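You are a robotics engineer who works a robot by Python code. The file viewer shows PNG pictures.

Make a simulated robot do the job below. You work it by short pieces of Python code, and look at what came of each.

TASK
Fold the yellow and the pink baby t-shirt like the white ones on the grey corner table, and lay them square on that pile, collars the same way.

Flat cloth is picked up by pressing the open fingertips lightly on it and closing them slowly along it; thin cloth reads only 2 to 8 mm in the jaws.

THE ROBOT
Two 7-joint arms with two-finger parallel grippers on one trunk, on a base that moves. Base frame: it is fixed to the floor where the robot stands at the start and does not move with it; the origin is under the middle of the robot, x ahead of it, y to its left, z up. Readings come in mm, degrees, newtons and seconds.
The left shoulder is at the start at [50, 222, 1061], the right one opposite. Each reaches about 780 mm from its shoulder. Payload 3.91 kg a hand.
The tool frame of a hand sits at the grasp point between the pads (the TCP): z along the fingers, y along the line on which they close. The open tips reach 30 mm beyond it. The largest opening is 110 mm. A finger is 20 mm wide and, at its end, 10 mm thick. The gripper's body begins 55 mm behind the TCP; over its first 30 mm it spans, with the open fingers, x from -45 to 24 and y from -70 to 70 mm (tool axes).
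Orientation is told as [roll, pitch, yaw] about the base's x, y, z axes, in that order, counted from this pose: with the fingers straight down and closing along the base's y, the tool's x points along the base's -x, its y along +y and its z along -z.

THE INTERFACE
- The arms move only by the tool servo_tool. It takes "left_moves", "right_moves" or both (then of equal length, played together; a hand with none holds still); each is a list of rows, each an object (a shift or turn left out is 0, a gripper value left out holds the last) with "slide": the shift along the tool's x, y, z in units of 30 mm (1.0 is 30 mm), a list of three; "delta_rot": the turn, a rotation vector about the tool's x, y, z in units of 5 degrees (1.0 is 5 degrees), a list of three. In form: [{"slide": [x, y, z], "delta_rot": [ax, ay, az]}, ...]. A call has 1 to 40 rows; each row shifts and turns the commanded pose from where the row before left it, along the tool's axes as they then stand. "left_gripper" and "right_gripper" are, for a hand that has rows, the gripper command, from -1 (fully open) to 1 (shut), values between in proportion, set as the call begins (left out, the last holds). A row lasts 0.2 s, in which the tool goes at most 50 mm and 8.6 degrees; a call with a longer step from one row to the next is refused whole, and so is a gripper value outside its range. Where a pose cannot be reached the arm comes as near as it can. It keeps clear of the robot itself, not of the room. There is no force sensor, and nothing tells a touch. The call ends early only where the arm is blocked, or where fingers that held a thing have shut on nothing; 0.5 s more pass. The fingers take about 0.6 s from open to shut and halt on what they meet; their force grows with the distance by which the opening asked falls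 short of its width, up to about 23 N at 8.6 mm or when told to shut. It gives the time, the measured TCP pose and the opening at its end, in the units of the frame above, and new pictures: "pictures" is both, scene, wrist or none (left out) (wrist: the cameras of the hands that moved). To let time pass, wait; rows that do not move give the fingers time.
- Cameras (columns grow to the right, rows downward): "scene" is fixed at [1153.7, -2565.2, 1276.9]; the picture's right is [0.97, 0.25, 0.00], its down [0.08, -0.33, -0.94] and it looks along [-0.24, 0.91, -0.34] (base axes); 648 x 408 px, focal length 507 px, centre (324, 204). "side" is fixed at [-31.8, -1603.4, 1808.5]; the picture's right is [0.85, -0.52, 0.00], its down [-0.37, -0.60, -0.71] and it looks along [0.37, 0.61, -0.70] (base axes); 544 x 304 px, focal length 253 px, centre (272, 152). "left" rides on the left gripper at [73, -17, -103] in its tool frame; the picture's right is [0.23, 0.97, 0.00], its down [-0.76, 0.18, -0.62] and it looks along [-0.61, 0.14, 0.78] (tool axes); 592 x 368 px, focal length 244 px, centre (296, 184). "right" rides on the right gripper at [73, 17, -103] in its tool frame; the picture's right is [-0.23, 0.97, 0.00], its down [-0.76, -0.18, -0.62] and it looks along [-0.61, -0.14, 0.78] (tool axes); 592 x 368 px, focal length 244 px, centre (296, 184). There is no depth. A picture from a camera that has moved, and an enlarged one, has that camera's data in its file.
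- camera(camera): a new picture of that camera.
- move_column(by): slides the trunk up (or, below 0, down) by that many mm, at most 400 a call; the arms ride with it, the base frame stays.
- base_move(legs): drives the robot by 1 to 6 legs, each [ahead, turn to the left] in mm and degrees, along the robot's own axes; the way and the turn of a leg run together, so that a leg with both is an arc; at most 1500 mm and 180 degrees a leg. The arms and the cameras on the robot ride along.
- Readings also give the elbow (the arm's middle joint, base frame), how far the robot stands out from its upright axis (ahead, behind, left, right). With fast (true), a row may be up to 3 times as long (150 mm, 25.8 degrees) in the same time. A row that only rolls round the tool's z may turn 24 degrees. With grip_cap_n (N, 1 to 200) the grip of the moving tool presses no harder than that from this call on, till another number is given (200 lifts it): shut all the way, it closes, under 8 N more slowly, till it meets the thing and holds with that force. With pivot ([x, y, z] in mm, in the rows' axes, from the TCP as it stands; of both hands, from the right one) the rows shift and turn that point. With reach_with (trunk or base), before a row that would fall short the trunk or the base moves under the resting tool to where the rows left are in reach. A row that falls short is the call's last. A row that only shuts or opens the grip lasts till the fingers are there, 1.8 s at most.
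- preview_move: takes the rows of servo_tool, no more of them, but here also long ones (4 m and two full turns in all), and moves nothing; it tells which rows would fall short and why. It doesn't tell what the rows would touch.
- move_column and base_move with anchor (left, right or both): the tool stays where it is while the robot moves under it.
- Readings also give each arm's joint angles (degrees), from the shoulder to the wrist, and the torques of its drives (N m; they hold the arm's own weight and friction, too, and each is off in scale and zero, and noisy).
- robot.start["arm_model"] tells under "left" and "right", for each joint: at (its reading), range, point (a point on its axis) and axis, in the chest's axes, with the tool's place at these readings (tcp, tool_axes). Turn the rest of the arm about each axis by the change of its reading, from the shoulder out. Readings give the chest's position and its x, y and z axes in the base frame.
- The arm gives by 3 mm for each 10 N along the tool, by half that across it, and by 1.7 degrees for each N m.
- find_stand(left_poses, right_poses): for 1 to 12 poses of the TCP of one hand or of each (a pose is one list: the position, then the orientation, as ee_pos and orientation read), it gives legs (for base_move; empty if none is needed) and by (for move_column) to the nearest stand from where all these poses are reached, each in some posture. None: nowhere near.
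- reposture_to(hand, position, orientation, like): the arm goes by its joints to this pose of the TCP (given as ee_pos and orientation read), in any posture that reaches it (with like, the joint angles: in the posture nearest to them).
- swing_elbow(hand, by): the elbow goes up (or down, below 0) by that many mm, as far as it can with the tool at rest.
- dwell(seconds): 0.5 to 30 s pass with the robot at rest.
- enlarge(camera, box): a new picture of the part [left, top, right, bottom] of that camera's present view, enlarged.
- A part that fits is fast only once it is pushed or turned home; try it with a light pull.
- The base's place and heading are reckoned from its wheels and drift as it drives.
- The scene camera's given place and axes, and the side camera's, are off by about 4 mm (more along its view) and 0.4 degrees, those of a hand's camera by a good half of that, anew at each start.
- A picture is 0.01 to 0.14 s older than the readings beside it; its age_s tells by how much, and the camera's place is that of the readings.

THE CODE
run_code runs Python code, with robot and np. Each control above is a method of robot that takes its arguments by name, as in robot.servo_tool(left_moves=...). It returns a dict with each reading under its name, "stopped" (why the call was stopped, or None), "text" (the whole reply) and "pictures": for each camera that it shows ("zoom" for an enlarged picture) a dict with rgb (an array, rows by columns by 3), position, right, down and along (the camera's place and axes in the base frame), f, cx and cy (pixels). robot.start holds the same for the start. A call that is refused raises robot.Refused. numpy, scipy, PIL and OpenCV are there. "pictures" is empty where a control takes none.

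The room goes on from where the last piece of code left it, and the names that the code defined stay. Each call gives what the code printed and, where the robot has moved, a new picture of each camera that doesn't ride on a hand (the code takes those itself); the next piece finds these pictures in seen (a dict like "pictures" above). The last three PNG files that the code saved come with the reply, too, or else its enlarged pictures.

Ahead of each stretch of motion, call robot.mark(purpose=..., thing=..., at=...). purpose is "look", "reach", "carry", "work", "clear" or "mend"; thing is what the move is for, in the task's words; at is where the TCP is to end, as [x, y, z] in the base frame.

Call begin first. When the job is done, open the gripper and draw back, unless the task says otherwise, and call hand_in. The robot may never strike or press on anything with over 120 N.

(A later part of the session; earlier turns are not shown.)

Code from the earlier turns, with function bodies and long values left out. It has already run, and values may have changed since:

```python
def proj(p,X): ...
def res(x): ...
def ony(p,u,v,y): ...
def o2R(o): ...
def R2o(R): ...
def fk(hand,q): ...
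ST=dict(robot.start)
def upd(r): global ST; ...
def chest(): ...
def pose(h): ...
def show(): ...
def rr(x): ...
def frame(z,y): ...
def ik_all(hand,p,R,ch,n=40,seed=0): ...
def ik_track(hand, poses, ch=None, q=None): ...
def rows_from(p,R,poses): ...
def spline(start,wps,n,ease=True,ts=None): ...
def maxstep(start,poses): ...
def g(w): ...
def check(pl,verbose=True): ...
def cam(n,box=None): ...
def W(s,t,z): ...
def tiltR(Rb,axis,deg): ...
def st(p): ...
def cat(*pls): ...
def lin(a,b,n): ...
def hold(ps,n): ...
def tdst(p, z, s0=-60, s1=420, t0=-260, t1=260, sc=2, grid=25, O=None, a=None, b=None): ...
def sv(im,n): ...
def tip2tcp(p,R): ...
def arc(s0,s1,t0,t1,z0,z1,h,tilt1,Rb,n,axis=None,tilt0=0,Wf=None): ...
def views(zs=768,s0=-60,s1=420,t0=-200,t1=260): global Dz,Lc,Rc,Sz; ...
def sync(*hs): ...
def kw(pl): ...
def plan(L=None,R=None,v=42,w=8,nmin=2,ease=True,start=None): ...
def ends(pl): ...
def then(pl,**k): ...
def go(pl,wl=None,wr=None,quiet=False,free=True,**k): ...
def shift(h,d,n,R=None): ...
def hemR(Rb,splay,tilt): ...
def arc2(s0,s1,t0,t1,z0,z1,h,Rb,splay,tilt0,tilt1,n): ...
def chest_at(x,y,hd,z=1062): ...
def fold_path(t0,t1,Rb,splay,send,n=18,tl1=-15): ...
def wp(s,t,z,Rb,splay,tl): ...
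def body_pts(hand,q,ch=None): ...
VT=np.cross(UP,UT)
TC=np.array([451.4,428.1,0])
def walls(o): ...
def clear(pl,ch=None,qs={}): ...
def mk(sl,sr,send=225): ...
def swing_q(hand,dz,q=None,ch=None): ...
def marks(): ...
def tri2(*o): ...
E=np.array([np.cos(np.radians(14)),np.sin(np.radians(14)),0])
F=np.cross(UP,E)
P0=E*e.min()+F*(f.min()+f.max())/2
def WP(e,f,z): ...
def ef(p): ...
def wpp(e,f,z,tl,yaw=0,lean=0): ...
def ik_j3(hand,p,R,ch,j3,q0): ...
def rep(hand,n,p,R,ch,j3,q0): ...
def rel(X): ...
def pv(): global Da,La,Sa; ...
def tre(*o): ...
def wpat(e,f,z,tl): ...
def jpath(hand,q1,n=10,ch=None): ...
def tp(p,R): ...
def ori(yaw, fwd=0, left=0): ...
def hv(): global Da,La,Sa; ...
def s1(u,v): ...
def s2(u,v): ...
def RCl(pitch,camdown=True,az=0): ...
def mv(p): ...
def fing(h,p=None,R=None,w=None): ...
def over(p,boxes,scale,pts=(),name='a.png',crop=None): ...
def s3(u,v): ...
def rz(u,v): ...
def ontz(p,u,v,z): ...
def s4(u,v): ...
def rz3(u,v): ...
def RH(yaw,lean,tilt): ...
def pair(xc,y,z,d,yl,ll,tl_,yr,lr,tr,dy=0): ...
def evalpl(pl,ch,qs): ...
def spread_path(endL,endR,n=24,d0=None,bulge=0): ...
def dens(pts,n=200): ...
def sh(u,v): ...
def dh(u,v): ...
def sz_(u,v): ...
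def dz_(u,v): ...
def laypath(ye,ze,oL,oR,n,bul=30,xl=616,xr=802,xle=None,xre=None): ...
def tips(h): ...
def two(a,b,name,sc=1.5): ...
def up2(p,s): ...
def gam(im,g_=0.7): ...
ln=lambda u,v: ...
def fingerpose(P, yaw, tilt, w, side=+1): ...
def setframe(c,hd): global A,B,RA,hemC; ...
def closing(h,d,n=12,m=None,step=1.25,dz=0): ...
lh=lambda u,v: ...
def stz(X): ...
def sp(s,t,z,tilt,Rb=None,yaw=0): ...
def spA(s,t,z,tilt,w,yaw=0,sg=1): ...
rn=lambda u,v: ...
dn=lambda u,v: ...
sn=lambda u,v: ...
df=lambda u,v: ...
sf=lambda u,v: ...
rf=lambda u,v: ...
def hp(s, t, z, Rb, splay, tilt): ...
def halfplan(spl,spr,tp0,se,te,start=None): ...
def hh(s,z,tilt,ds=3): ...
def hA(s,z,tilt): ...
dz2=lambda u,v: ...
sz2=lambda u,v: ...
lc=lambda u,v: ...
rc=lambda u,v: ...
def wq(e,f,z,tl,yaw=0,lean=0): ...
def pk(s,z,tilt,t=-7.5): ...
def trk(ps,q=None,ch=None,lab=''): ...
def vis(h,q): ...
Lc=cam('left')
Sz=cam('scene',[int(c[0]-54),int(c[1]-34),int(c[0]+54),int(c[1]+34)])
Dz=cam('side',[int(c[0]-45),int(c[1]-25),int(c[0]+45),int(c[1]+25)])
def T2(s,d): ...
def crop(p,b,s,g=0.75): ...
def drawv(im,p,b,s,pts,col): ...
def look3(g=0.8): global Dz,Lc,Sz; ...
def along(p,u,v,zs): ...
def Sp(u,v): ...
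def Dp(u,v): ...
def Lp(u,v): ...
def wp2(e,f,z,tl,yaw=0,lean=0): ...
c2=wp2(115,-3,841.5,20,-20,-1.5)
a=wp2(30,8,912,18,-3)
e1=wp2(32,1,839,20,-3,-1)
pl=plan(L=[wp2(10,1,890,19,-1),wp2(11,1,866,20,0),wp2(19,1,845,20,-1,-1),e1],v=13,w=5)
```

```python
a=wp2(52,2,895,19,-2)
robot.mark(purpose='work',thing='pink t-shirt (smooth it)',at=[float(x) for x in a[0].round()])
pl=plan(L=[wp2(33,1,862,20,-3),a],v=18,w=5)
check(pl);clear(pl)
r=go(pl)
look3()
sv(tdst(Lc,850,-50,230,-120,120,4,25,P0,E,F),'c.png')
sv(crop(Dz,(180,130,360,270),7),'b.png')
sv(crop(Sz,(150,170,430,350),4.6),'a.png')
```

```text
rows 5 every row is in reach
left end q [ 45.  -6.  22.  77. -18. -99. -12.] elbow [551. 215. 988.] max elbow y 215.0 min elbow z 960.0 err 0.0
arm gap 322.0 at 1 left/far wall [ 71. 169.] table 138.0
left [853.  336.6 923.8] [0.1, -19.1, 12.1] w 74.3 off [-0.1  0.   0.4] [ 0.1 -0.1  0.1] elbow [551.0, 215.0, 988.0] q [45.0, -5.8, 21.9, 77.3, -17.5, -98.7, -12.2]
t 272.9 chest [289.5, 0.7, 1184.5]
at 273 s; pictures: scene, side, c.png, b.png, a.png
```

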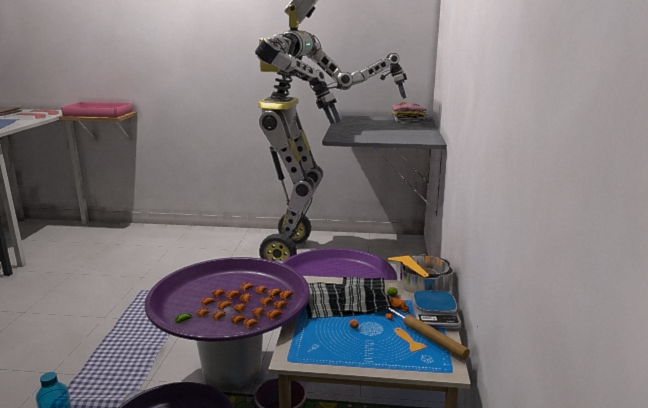

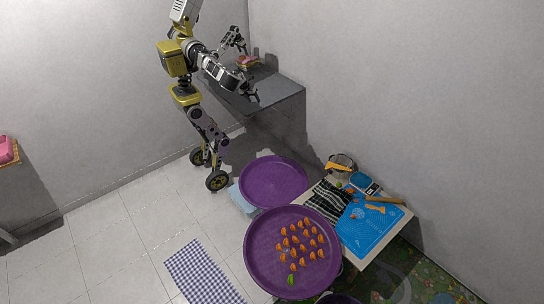

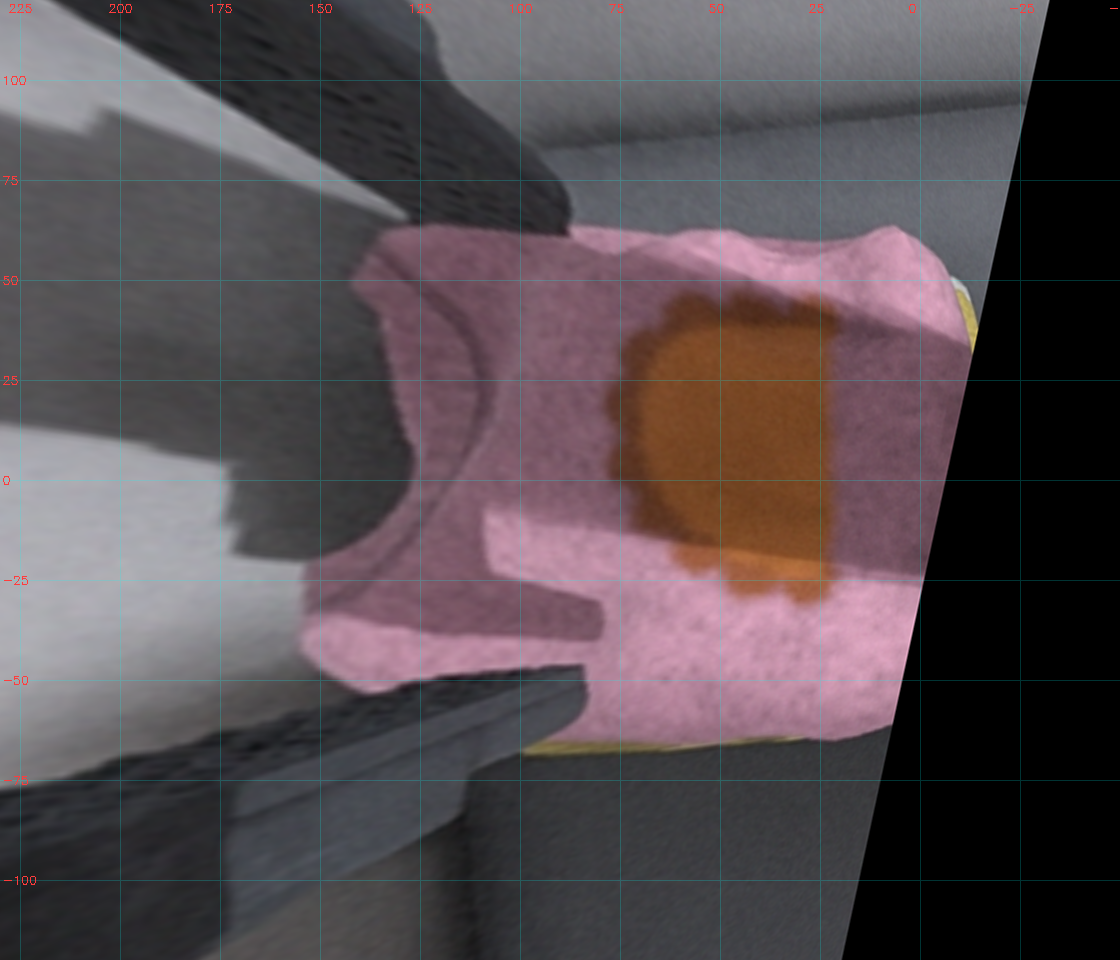

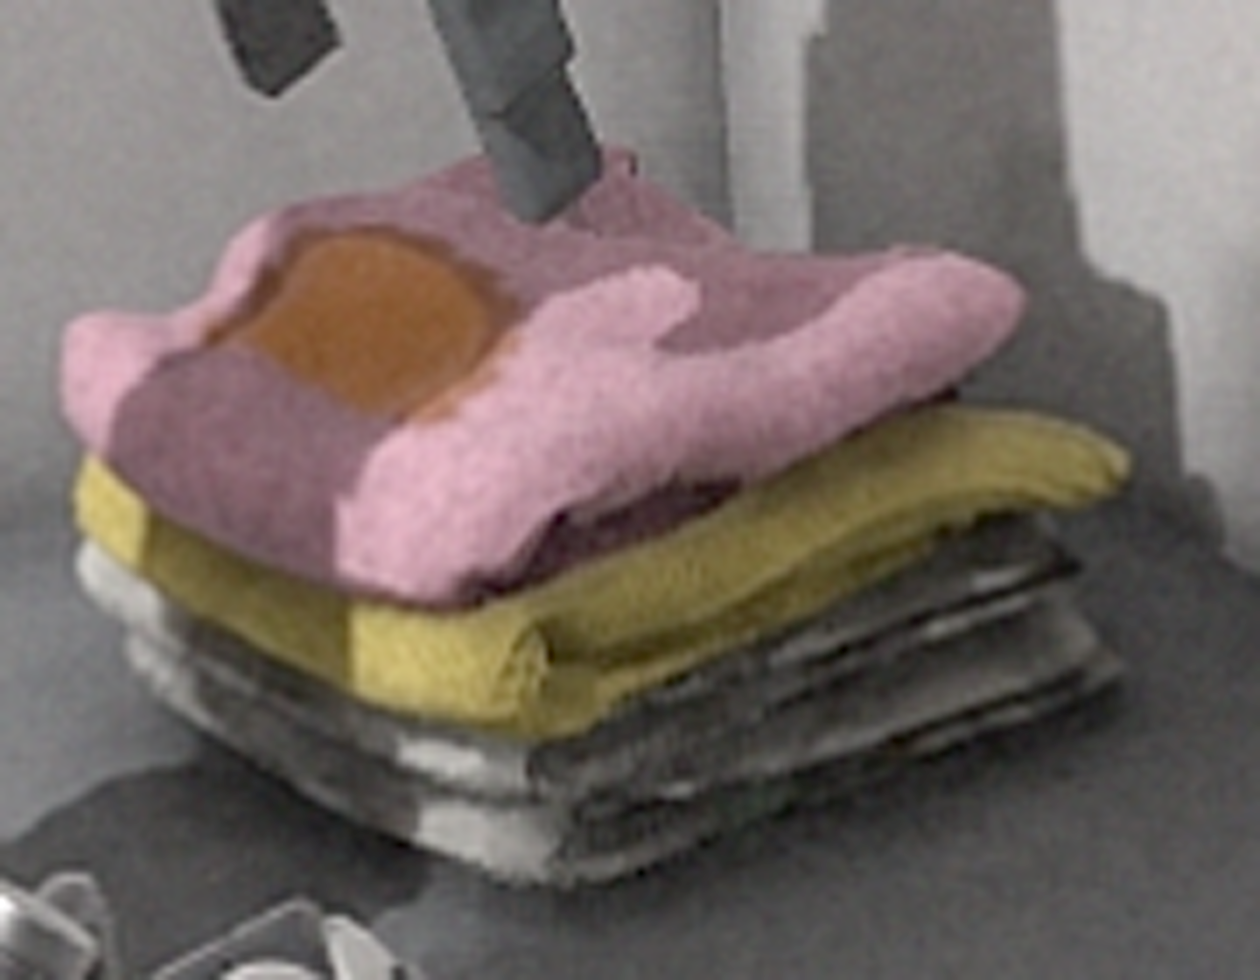

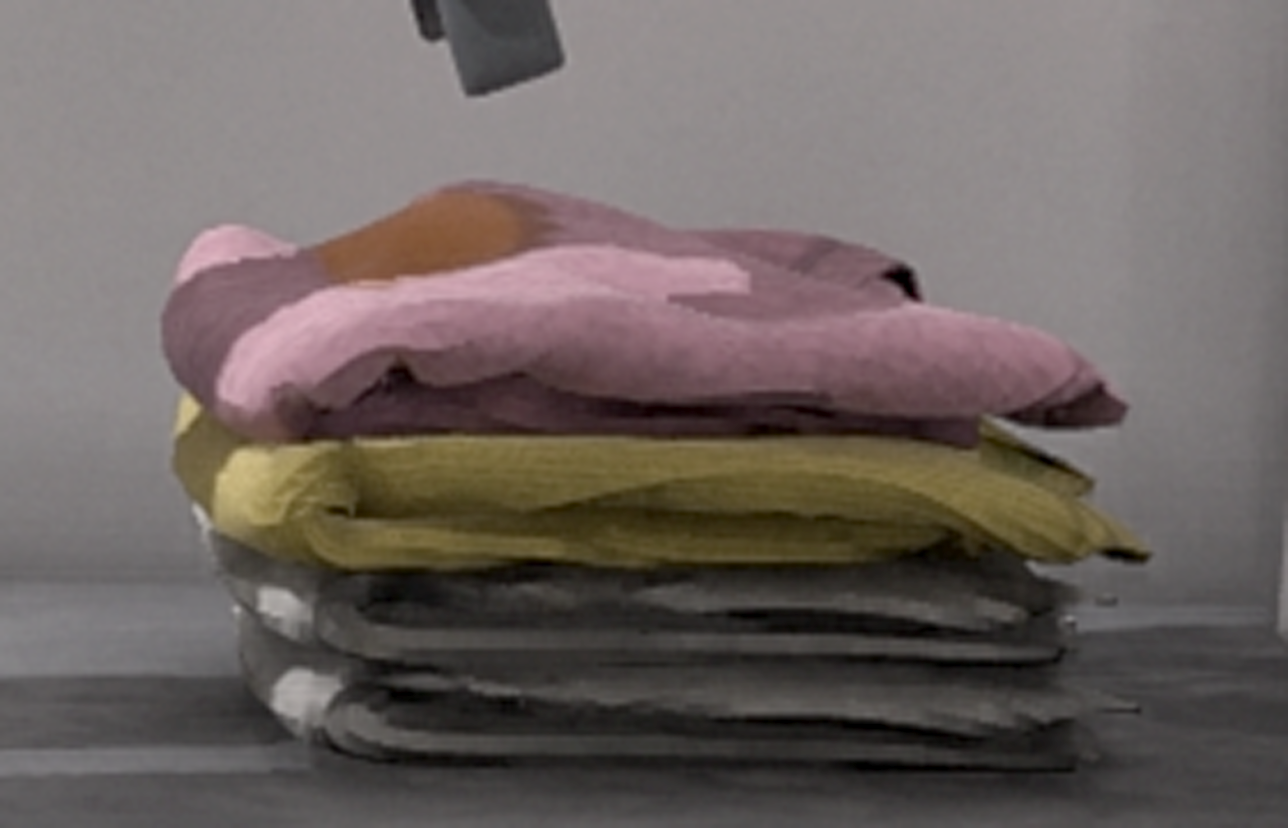

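```python
e1=wp2(70,2,841,20,-6,-2.5)
robot.mark(purpose='work',thing='pink t-shirt (smooth it)',at=[float(x) for x in e1[0].round()])
pl=plan(L=[wp2(55,2,866,20,-2,-1.5),wp2(61,2,847,20,-3,-2.5),e1],v=13,w=5)
check(pl);clear(pl)
r=go(pl)
a=wp2(15,4,925,19,-2)
robot.mark(purpose='clear',thing='pink t-shirt',at=[float(x) for x in a[0].round()])
pl=plan(L=[wp2(69,2,868,20,-5,-2),wp2(50,3,903,19,-3),a],v=25,w=6)
check(pl);clear(pl)
r=go(pl,wl=100)
look3()
sv(tdst(Lc,848,-50,230,-120,120,4,25,P0,E,F),'c.png')
sv(crop(Dz,(180,130,360,270),7),'b.png')
sv(crop(Sz,(150,170,430,350),4.6),'a.png')
```

```text
rows 7 every row is in reach
left end q [ 44.  -4.  25.  67. -12. -88. -16.] elbow [547. 228. 983.] max elbow y 228.0 min elbow z 977.0 err 0.0
arm gap 323.0 at 0 left/far wall [ 62. 152.] table 139.0
left [869.9 342.7 869.1] [-2.7, -19.9, 8.9] w 74.3 off [ 0.1 -0.1 -0.1] [-0.   0.1 -0. ] elbow [547.0, 229.0, 983.0] q [44.0, -3.3, 24.3, 67.0, -11.7, -88.2, -15.6]
t 274.6 chest [289.4, 0.8, 1184.5]
rows 6 every row is in reach
left end q [  42.   -7.   21.   90.  -18. -108.  -14.] elbow [540. 207. 977.] max elbow y 228.0 min elbow z 977.0 err 0.0
arm gap 322.0 at 5 left/far wall [ 63. 152.] table 139.0
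left [816.5 329.1 953.2] [0.0, -19.2, 11.9] w 100.3 off [-0.3 -0.5 -0.2] [ 0.  -0.2 -0.1] elbow [540.0, 203.0, 977.0] q [41.9, -7.9, 21.1, 90.4, -18.7, -107.8, -14.9]
t 276.6 chest [289.4, 0.7, 1184.6]
at 277 s; pictures: scene, side, c.png, b.png, a.png
```

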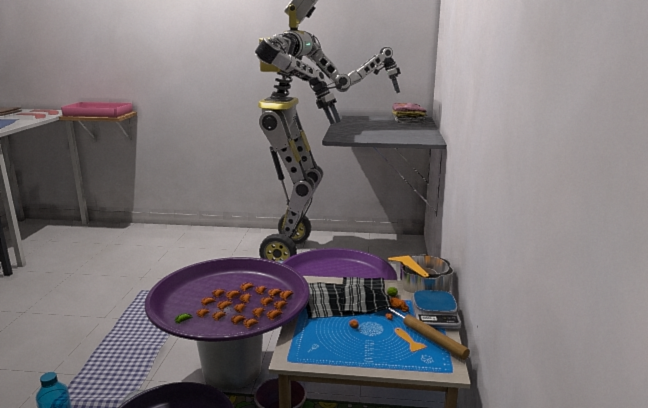

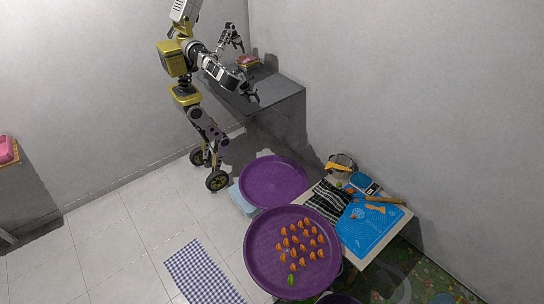

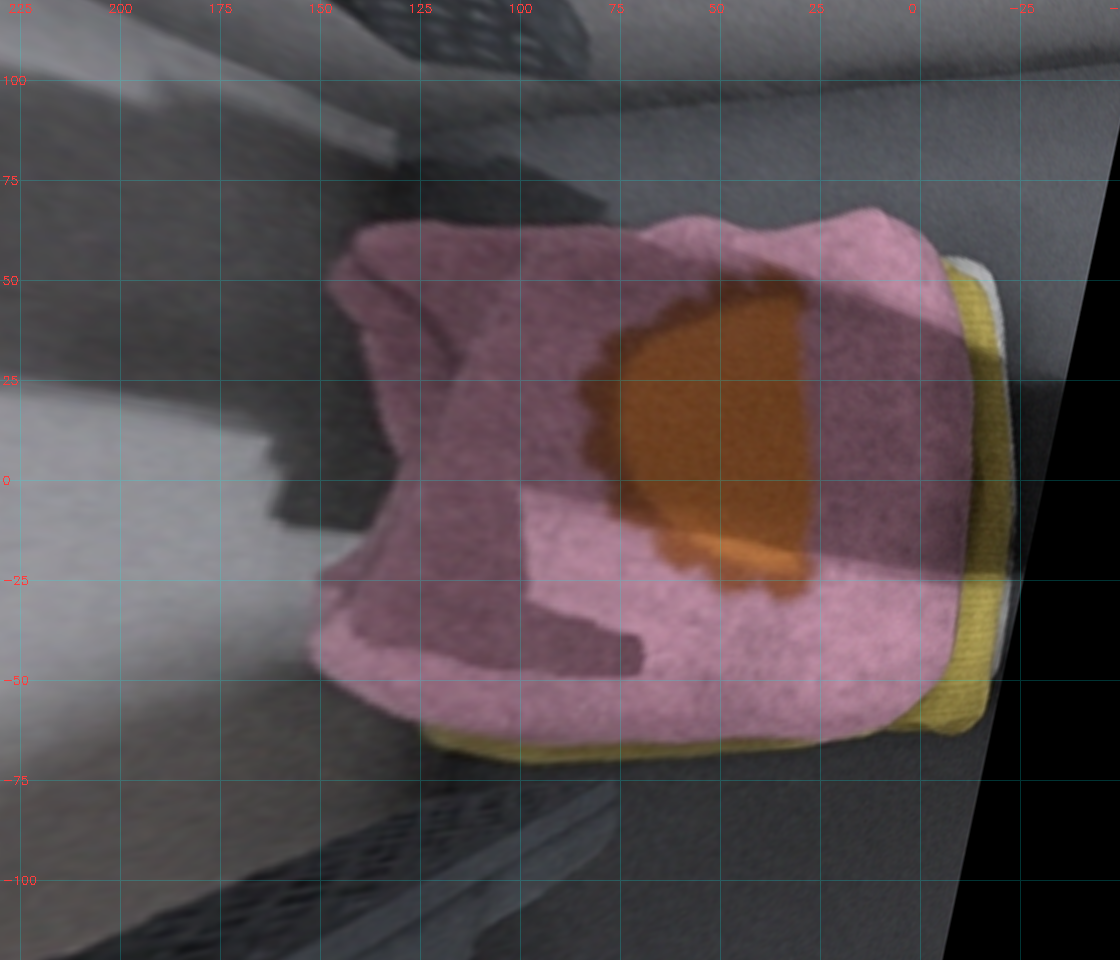

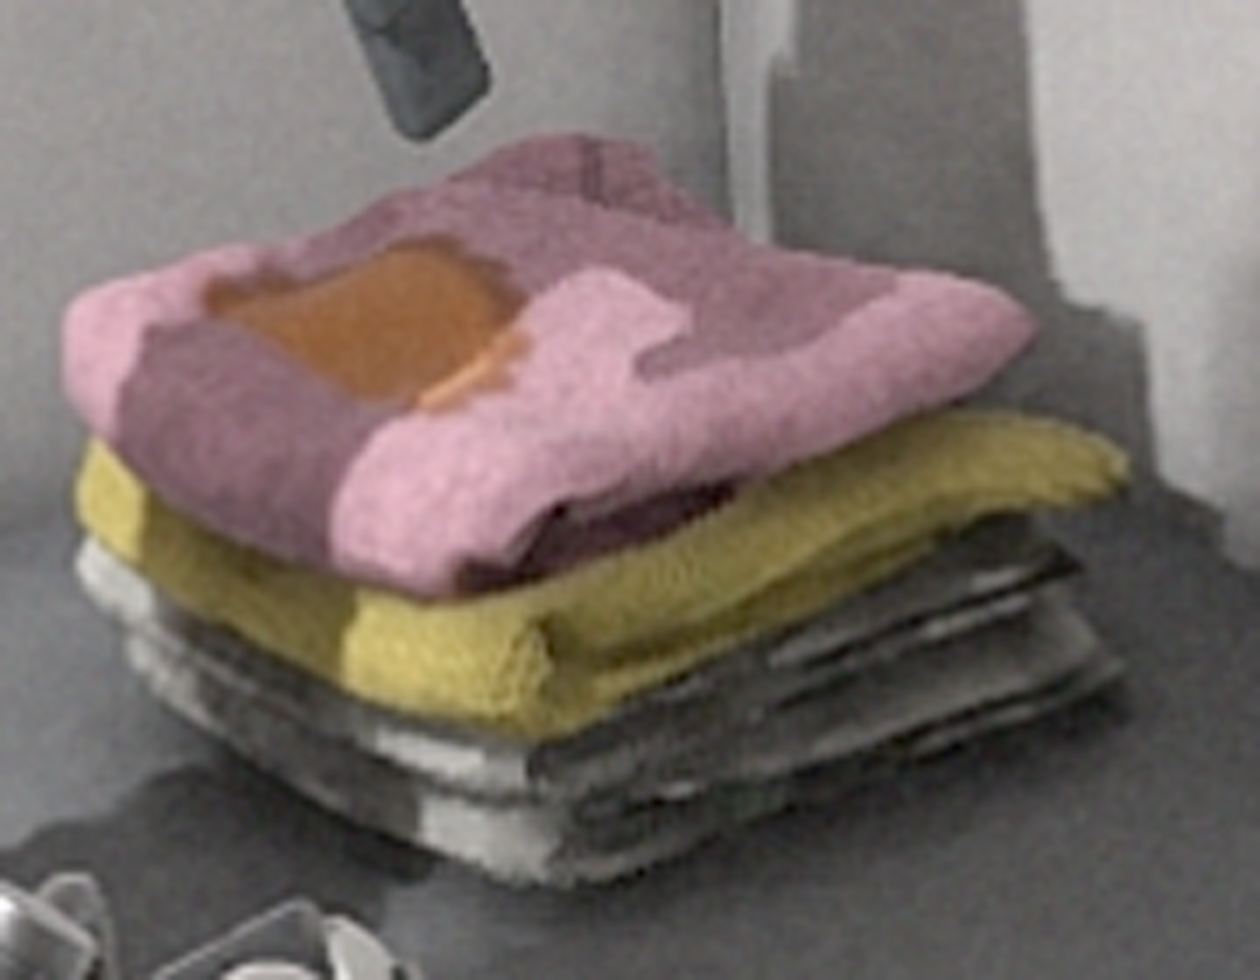

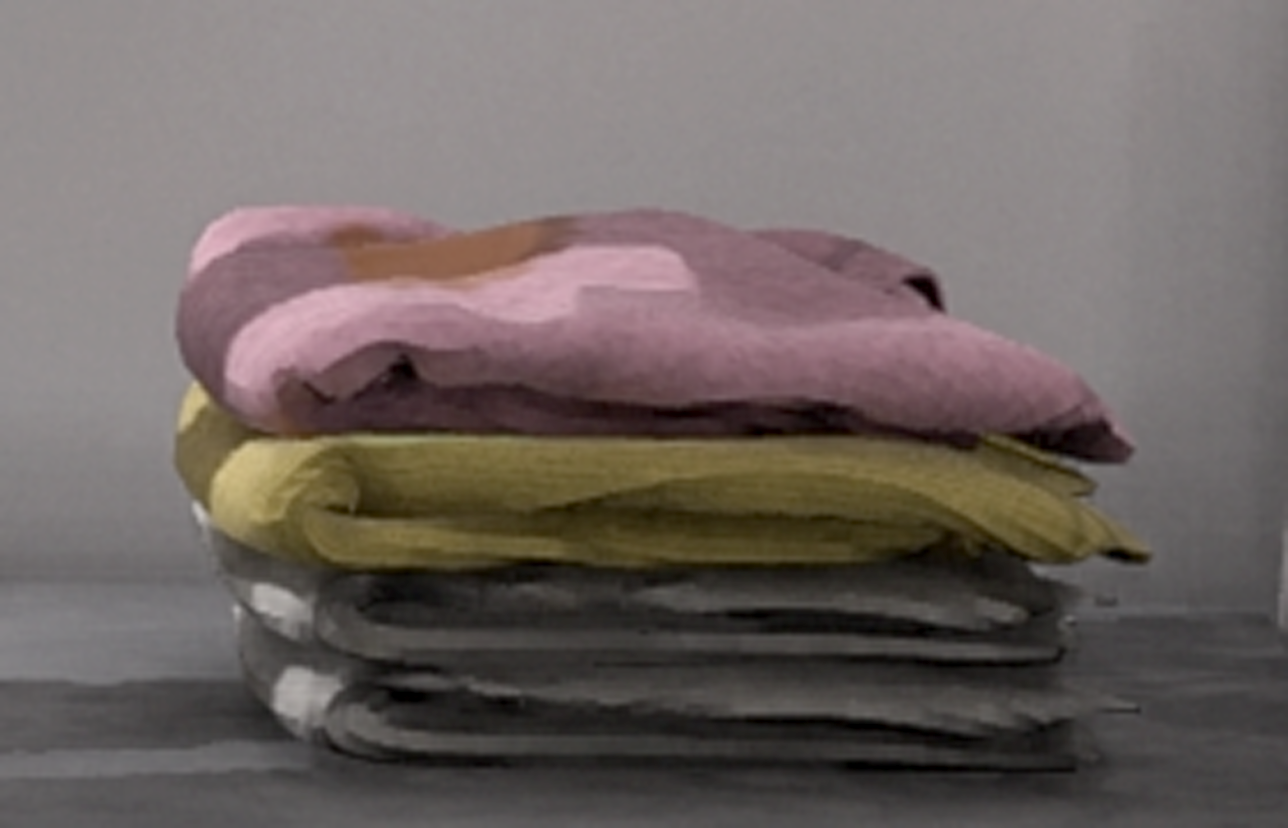

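```python
a=wp2(-105,-15,915,36,-2)
pl=plan(L=[wp2(-40,-4,928,27,-2),a],v=32,w=6)
check(pl);clear(pl)
robot.mark(purpose='clear',thing='pile of t-shirts',at=[float(x) for x in a[0].round()])
r=go(pl,wl=110)
look3()
show()
print('pink collar right',tre(Sp(1135,455),Dp(1037,325)))
print('pink collar left',tre(Sp(935,280),Dp(655,155)))
print('pink nose right',tre(Sp(290,425),Dp(455,595)))
sv(np.hstack([crop(Dz,(180,130,360,270),4),crop(Sz,(150,170,430,350),560/180)]),'a.png')
Lz=cam('left',[190,0,400,170]);sv((255*(up2(Lz,1.6)/255.)**0.8).astype(np.uint8),'b.png')
S1=cam('scene');D1=cam('side')
st=robot.start['pictures']
print(list(st.keys()))
sv(np.vstack([np.hstack([st['scene']['rgb'],S1['rgb']]),np.pad(np.hstack([st['side']['rgb'],D1['rgb']]),((0,0),(0,208),(0,0)))]),'c.png')
```

```text
rows 6 every row is in reach
left end q [ 10. -20.  14. 131. -16. -99. -18.] elbow [401. 133. 911.] max elbow y 195.0 min elbow z 911.0 err 0.0
arm gap 301.0 at 5 left/far wall [ 77. 224.] table 89.0
STOPPED stopped in row 1 (left hand): the arm was blocked; the commanded pose is now the measured one clock: 278.6
left_ee_pos: [817.3, 327.5, 952.8]
left_orientation: [-0.2, -19.2, 12.1]
left_width: 109.9
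left_joint angles: [42.1, 30.9, -21.6, 90.3, 33.9, -102.1, 26.8]
left_joint torques: [9.83, 1.75, 4.18, 4.87, -0.07, 0.03, -0.01]
left_elbow: [505.9, 382.0, 1005.0]
right_ee_pos: [608.2, -299.6, 878.0]
right_orientation: [16.4, 19.0, -137.6]
right_width: 60.3
right_joint angles: [70.8, 90.8, -108.8, 140.4, -146.6, 56.1, 32.2]
right_joint torques: [3.85, 1.65, 4.35, 2.24, -0.33, -0.16, -0.12]
right_elbow: [380.0, -515.0, 1174.0]
left joints allow a turn about the tool's z of: [220.0, -190.0]
trunk travel left (down, up): [-427.0, 56.0]
robot x, y, heading: [286.8, 3.7, 3.5]
stands out: [570.0, 290.0, 440.0, 580.0]
chest position: [289.5, 0.8, 1184.8]
chest axes: [[0.9984, 0.0561, 0.0], [-0.0561, 0.9984, 0.0], [0.0, 0.0, 1.0]]
stopped in row 1 (left hand): the arm was blocked; the commanded pose is now the measured one
left [817.3 327.5 952.8] [-0.2, -19.2, 12.1] w 109.9 off [120.1  47.   13.5] [-3.7 16.4  0. ] elbow [505.9, 382.0, 1005.0] q [42.1, 30.9, -21.6, 90.3, 33.9, -102.1, 26.8]
t 278.6 chest [289.5, 0.8, 1184.8]
stopped stopped in row 1 (left hand): the arm was blocked; the commanded pose is now the measured one
clock 278.6
left_ee_pos [817.3, 327.5, 952.8]
left_orientation [-0.2, -19.2, 12.1]
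left_width 109.9
left_joint angles [42.1, 30.9, -21.6, 90.3, 33.9, -102.1, 26.8]
left_elbow [505.9, 382.0, 1005.0]
right_ee_pos [608.2, -299.6, 878.0]
right_orientation [16.4, 19.0, -137.6]
right_width 60.3
right_joint angles [70.8, 90.8, -108.8, 140.4, -146.6, 56.1, 32.2]
right_elbow [380.0, -515.0, 1174.0]
robot x, y, heading [286.8, 3.7, 3.5]
chest position [289.5, 0.8, 1184.8]
pink collar right (array([181.7, -36.1, 821.6]), [2.0, 2.0])
pink collar left (array([153.5,  49.7, 842.3]), [0.2, 0.2])
pink nose right (array([  7.5, -52.4, 828.3]), [0.4, 0.4])
['scene', 'right', 'left', 'side']
at 279 s; pictures: scene, side, a.png, b.png, c.png
```

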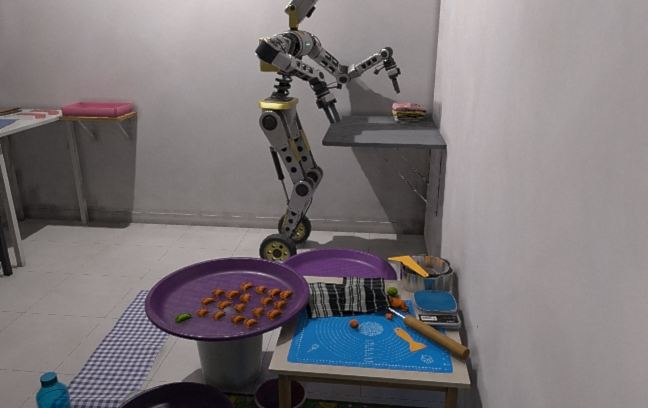

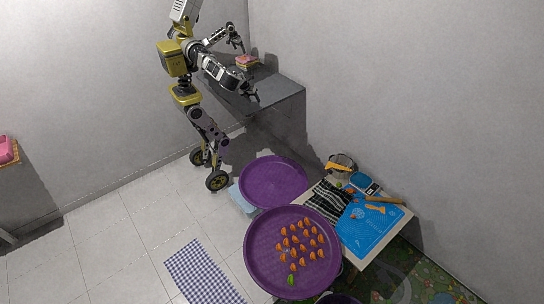

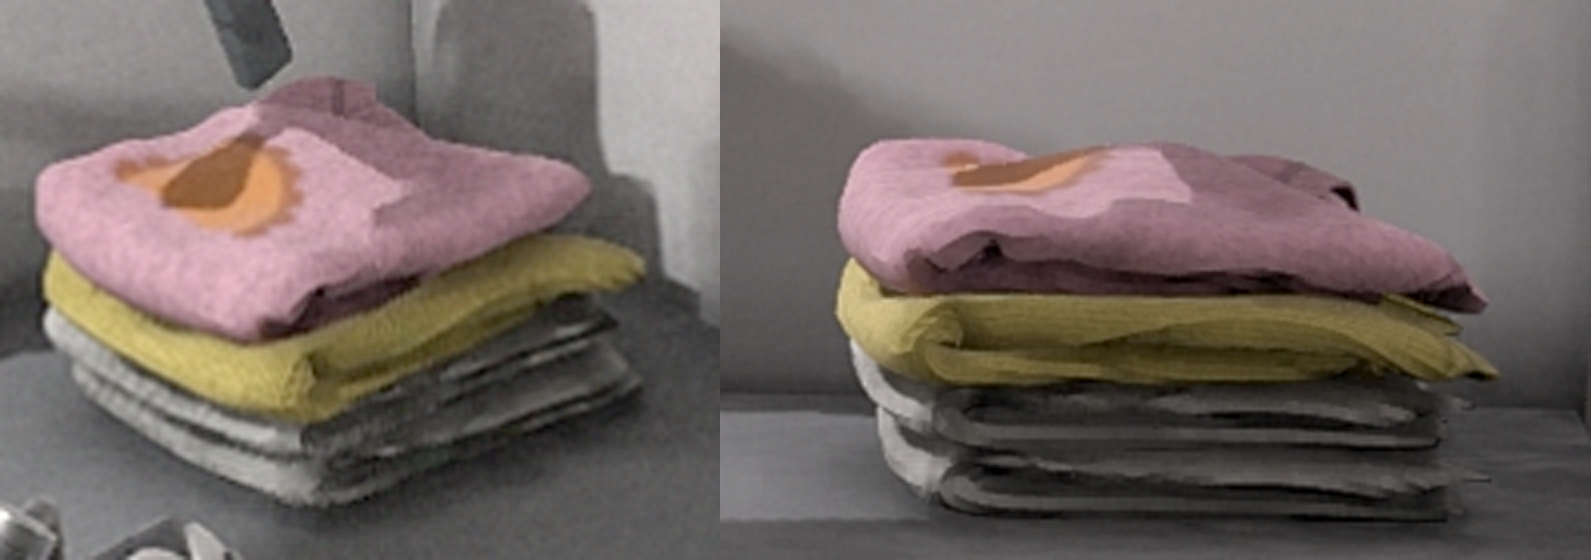

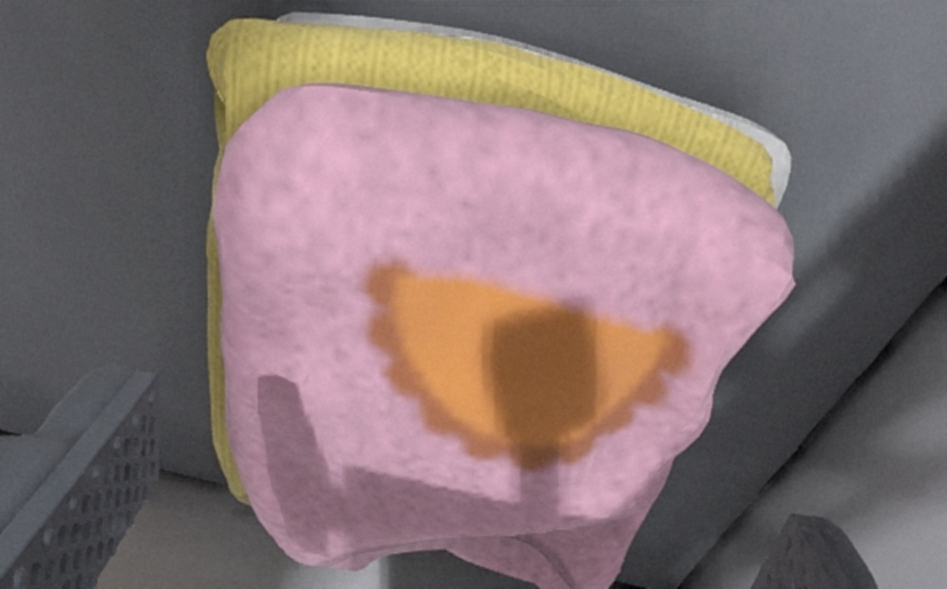

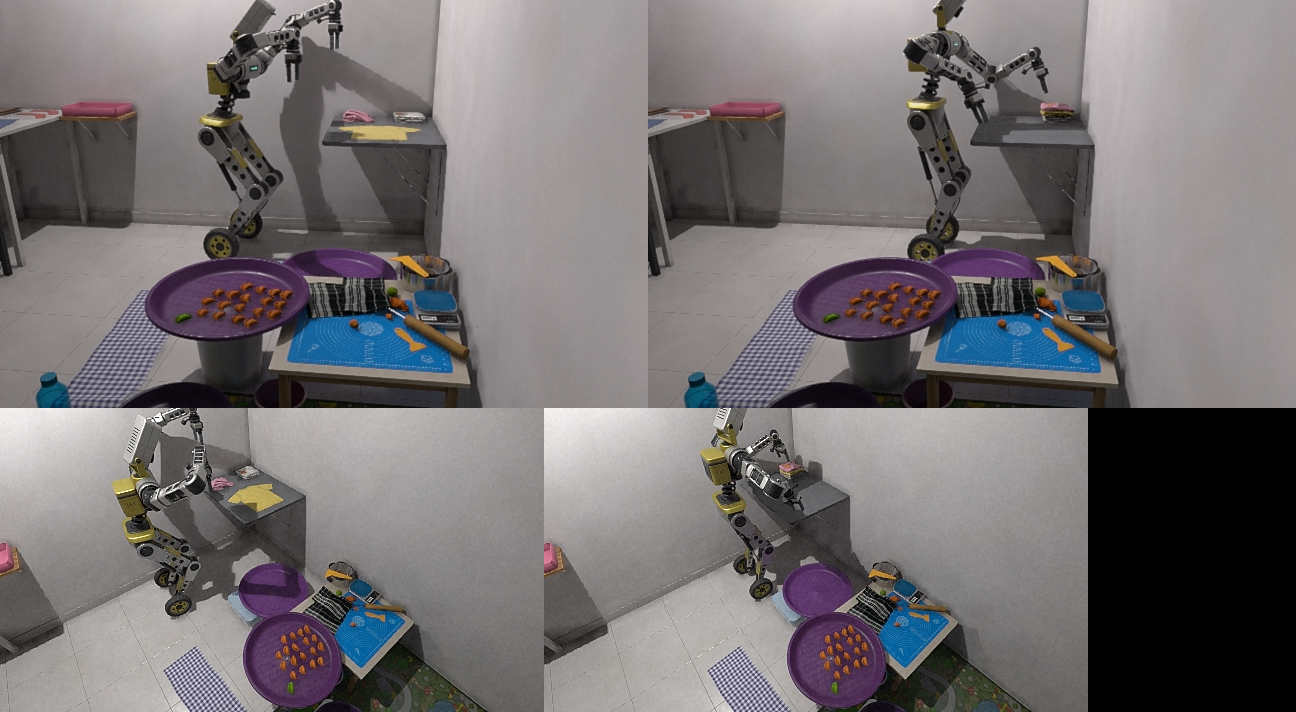

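```python
q=np.array(ST['left_joint angles']);o=body_pts('left',q)
d=-((o[:,:3]-TC)@VT)
print('centre-line distance to left wall',d.round(),'\nwith radii',(d-o[:,3]).round())
print(ef(np.array(ST['left_elbow'])))
c=proj(D1,np.array(ST['left_elbow']));Ez=cam('side',[int(c[0]-45),int(c[1]-25),int(c[0]+45),int(c[1]+25)])
c=proj(S1,np.array(ST['left_elbow']));Es=cam('scene',[int(c[0]-60),int(c[1]-38),int(c[0]+60),int(c[1]+38)])
sv(up2(Ez,2),'a.png');sv(up2(Es,2),'b.png')
```

```text
centre-line distance to left wall [183. 164. 146. 127. 109.  90.  72.  53.  53.  68.  83.  97. 112. 127.
 141. 156. 156. 156. 155. 155. 209. 209. 182. 182. 154. 154. 126. 126.
  99.  99. 152. 152. 176. 154. 153. 153. 152.] 
with radii [123. 104.  86.  67.  49.  30.  12.  -7.   3.  19.  35.  51.  67.  82.
  98. 114. 114. 116. 117. 119. 185. 185. 158. 158. 130. 130. 102. 102.
  75.  75. 135. 135. 156. 140. 140. 141. 142.]
[-283.7  130.4 1005. ]
at 279 s; pictures: a.png, b.png
```

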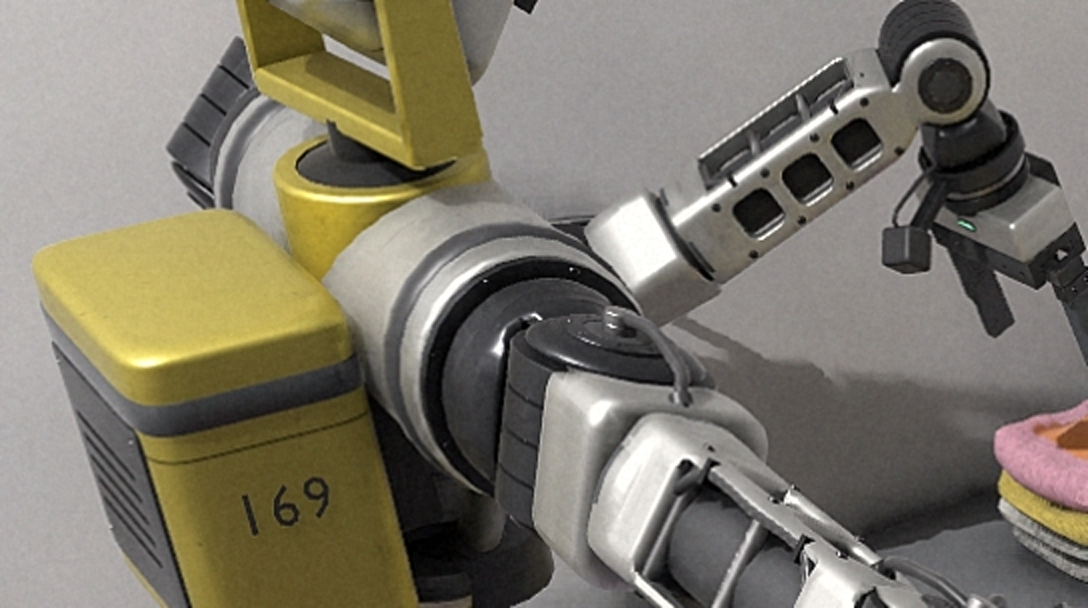

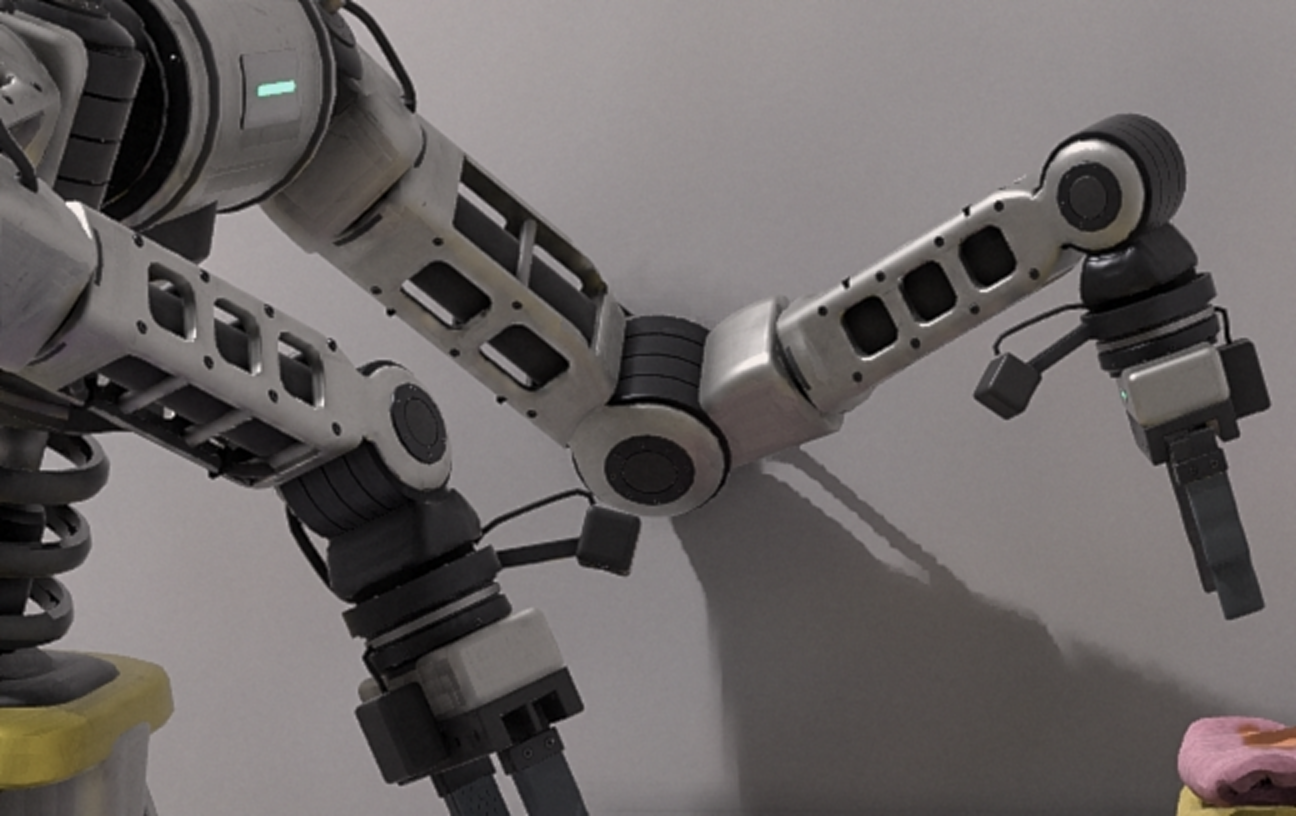

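```python
for dz in(-15,-22,-28,-35):
    qq=swing_q('left',dz);ch=chest()
    print(dz,qq.round(),(ch[1]@fk('left',qq)[2][3]+ch[0]).round(),np.round(walls(body_pts('left',qq))))
robot.mark(purpose='mend',thing='left elbow (away from the wall)',at=[float(x) for x in ST['left_ee_pos']])
r=upd(robot.swing_elbow(hand='left',by=-28));print(r['stopped']);show()
print(np.round(walls(body_pts('left',np.array(ST['left_joint angles'])))),ST['left_joint torques'])
```

```text
-15 [  40.   25.  -15.   90.   27. -105.   22.] [509. 359. 990.] [ 16. 206.]
-22 [  39.   22.  -11.   90.   23. -106.   18.] [511. 345. 983.] [ 30. 206.]
-28 [  39.   19.   -8.   90.   19. -108.   15.] [513. 331. 977.] [ 45. 206.]
-35 [  38.   14.   -2.   90.   12. -109.    9.] [518. 306. 970.] [ 70. 206.]
None
stopped None
clock 279.7
left_ee_pos [817.2, 327.2, 952.3]
left_orientation [0.1, -19.1, 11.9]
left_width 109.9
left_joint angles [38.9, 20.1, -8.8, 90.1, 19.8, -107.3, 16.1]
left_elbow [512.0, 335.0, 979.0]
right_ee_pos [608.2, -299.6, 878.1]
right_orientation [16.4, 19.0, -137.6]
right_width 60.3
right_joint angles [70.8, 90.7, -108.9, 140.3, -146.8, 56.0, 32.3]
right_elbow [381.0, -515.0, 1174.0]
robot x, y, heading [286.8, 3.6, 3.5]
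chest position [289.5, 0.8, 1185.3]
[ 40. 205.] [10.77, 2.14, 1.85, 4.9, 0.05, -0.06, 0.1]
at 280 s; pictures: scene, side
```

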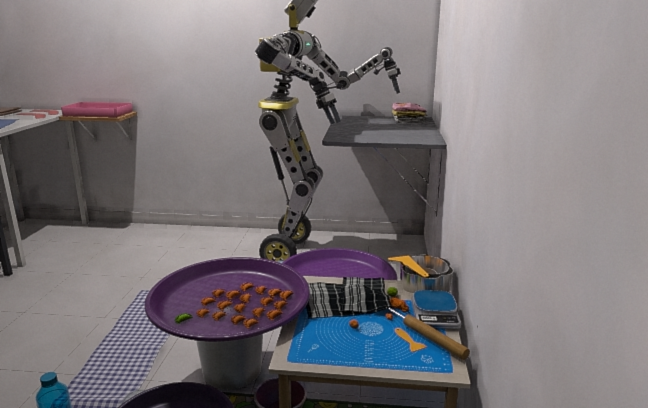

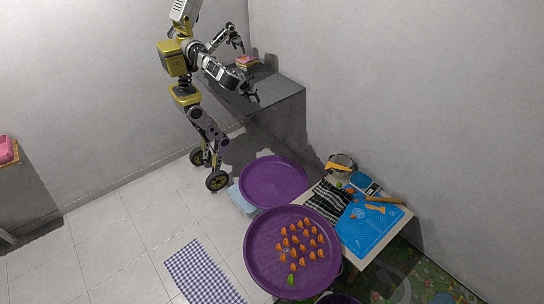

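```python
p=ST['left_ee_pos']
robot.mark(purpose='clear',thing='pile of t-shirts',at=[float(p[0]),float(p[1]),float(p[2]+52)])
r=upd(robot.move_column(by=52));print(r['stopped']);show();sync()
print(np.round(walls(body_pts('left',np.array(ST['left_joint angles'])))),ef(tips('left')))
look3()
sv(np.hstack([crop(Dz,(180,130,360,270),4),crop(Sz,(150,170,430,350),560/180)]),'a.png')
sv(tdst(Lc,848,-50,230,-120,120,3.5,25,P0,E,F),'b.png')
```

```text
None
stopped None
clock 280.9
left_ee_pos [817.2, 327.5, 1003.9]
left_orientation [0.1, -19.0, 11.9]
left_width 109.9
left_joint angles [38.9, 20.1, -8.8, 90.2, 19.8, -107.4, 16.1]
left_elbow [512.0, 335.0, 1031.0]
right_ee_pos [608.4, -299.8, 929.8]
right_orientation [16.3, 19.0, -137.6]
right_width 60.3
right_joint angles [73.3, 90.8, -111.2, 140.3, -146.5, 56.0, 32.1]
right_elbow [380.0, -515.0, 1226.0]
robot x, y, heading [286.8, 3.6, 3.5]
chest position [289.6, 0.7, 1236.9]
[ 41. 205.] [ 14.9   1.9 975.5]
at 281 s; pictures: scene, side, c.png, a.png, b.png
```

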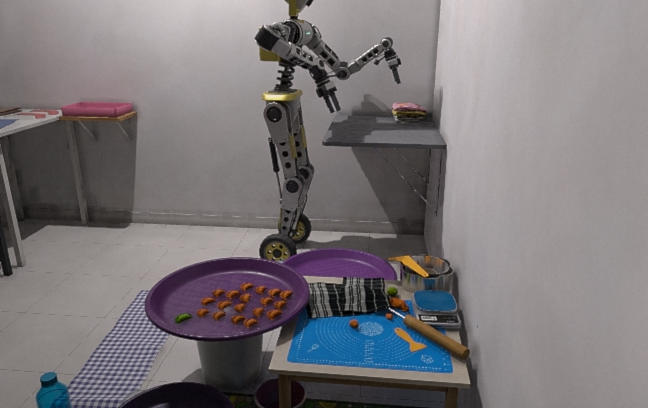

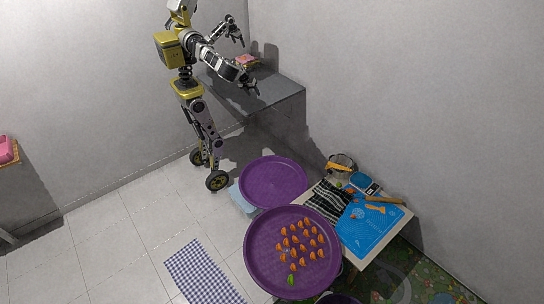

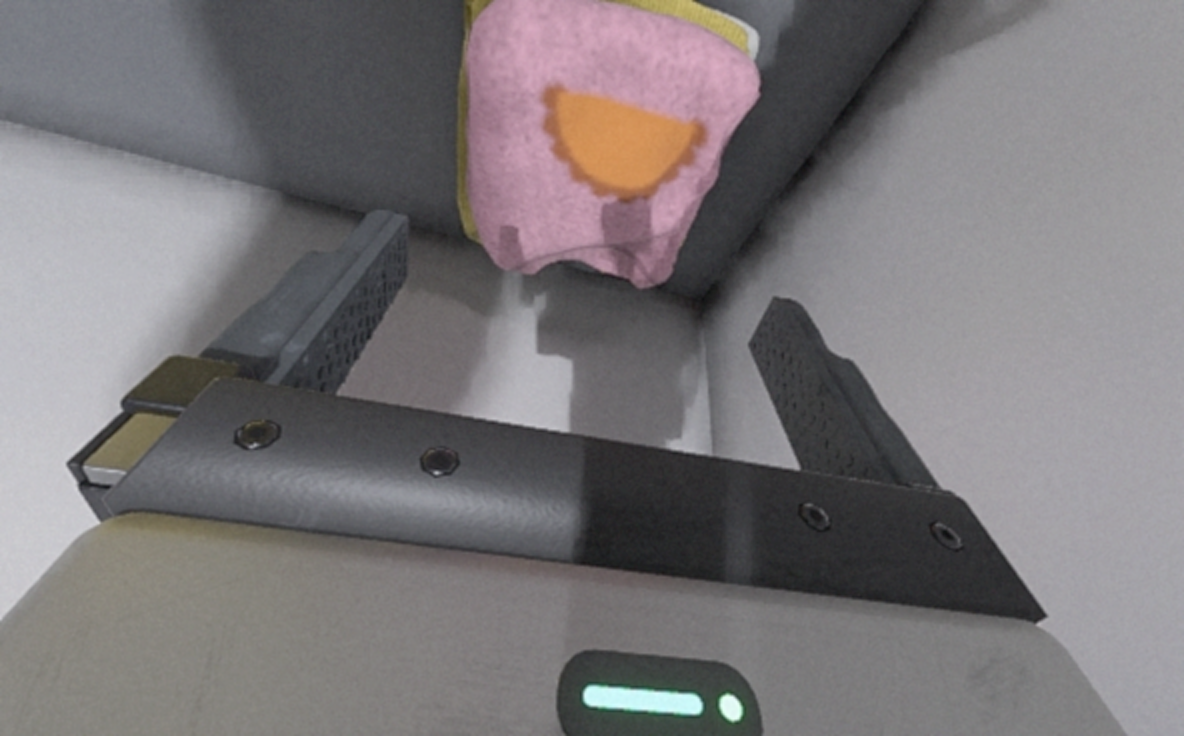

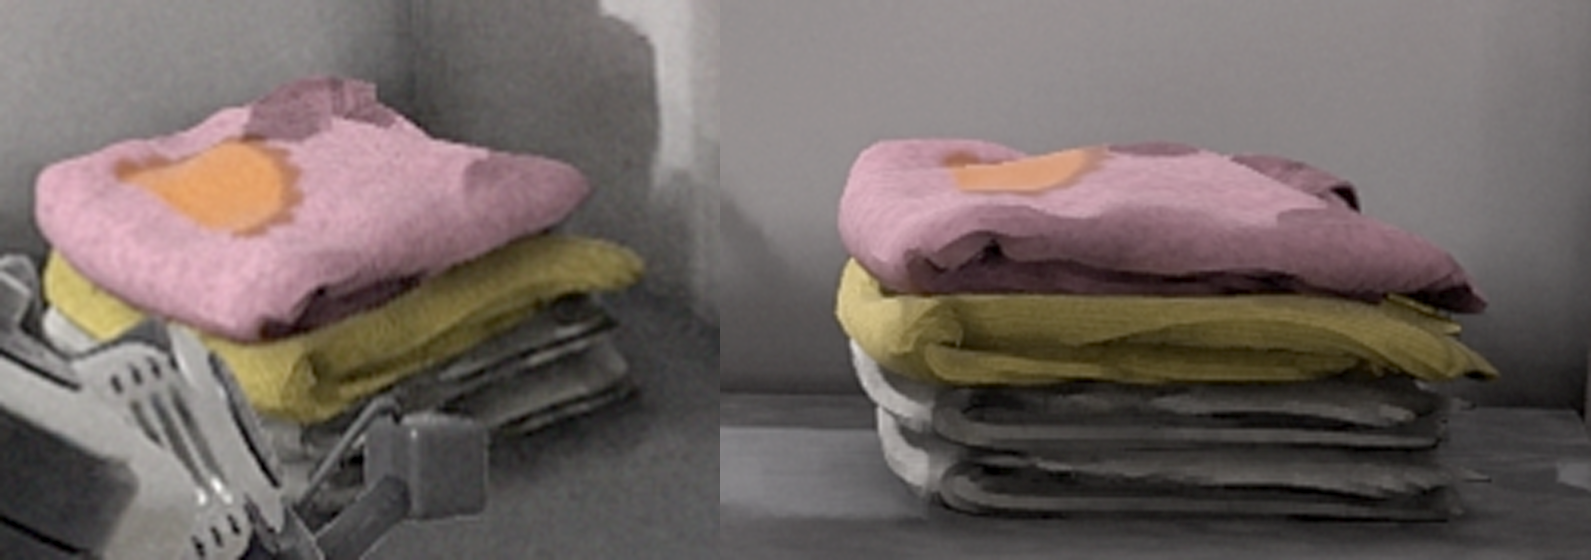

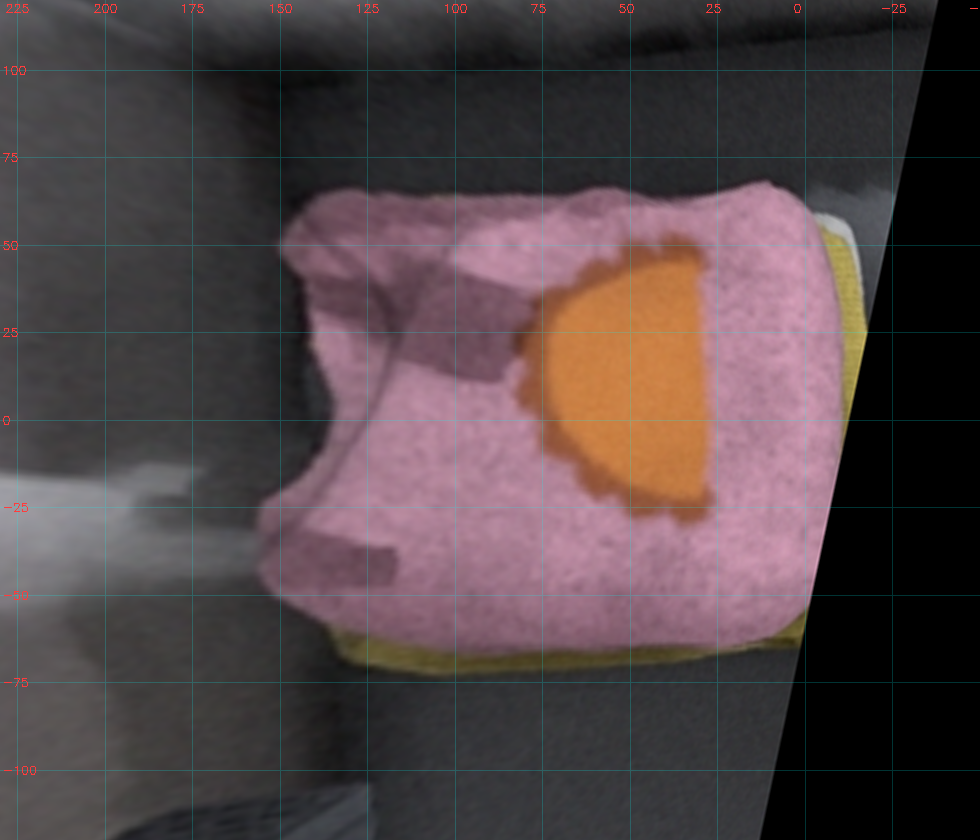

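Request:
hand_in()

```text
Handed in.
```

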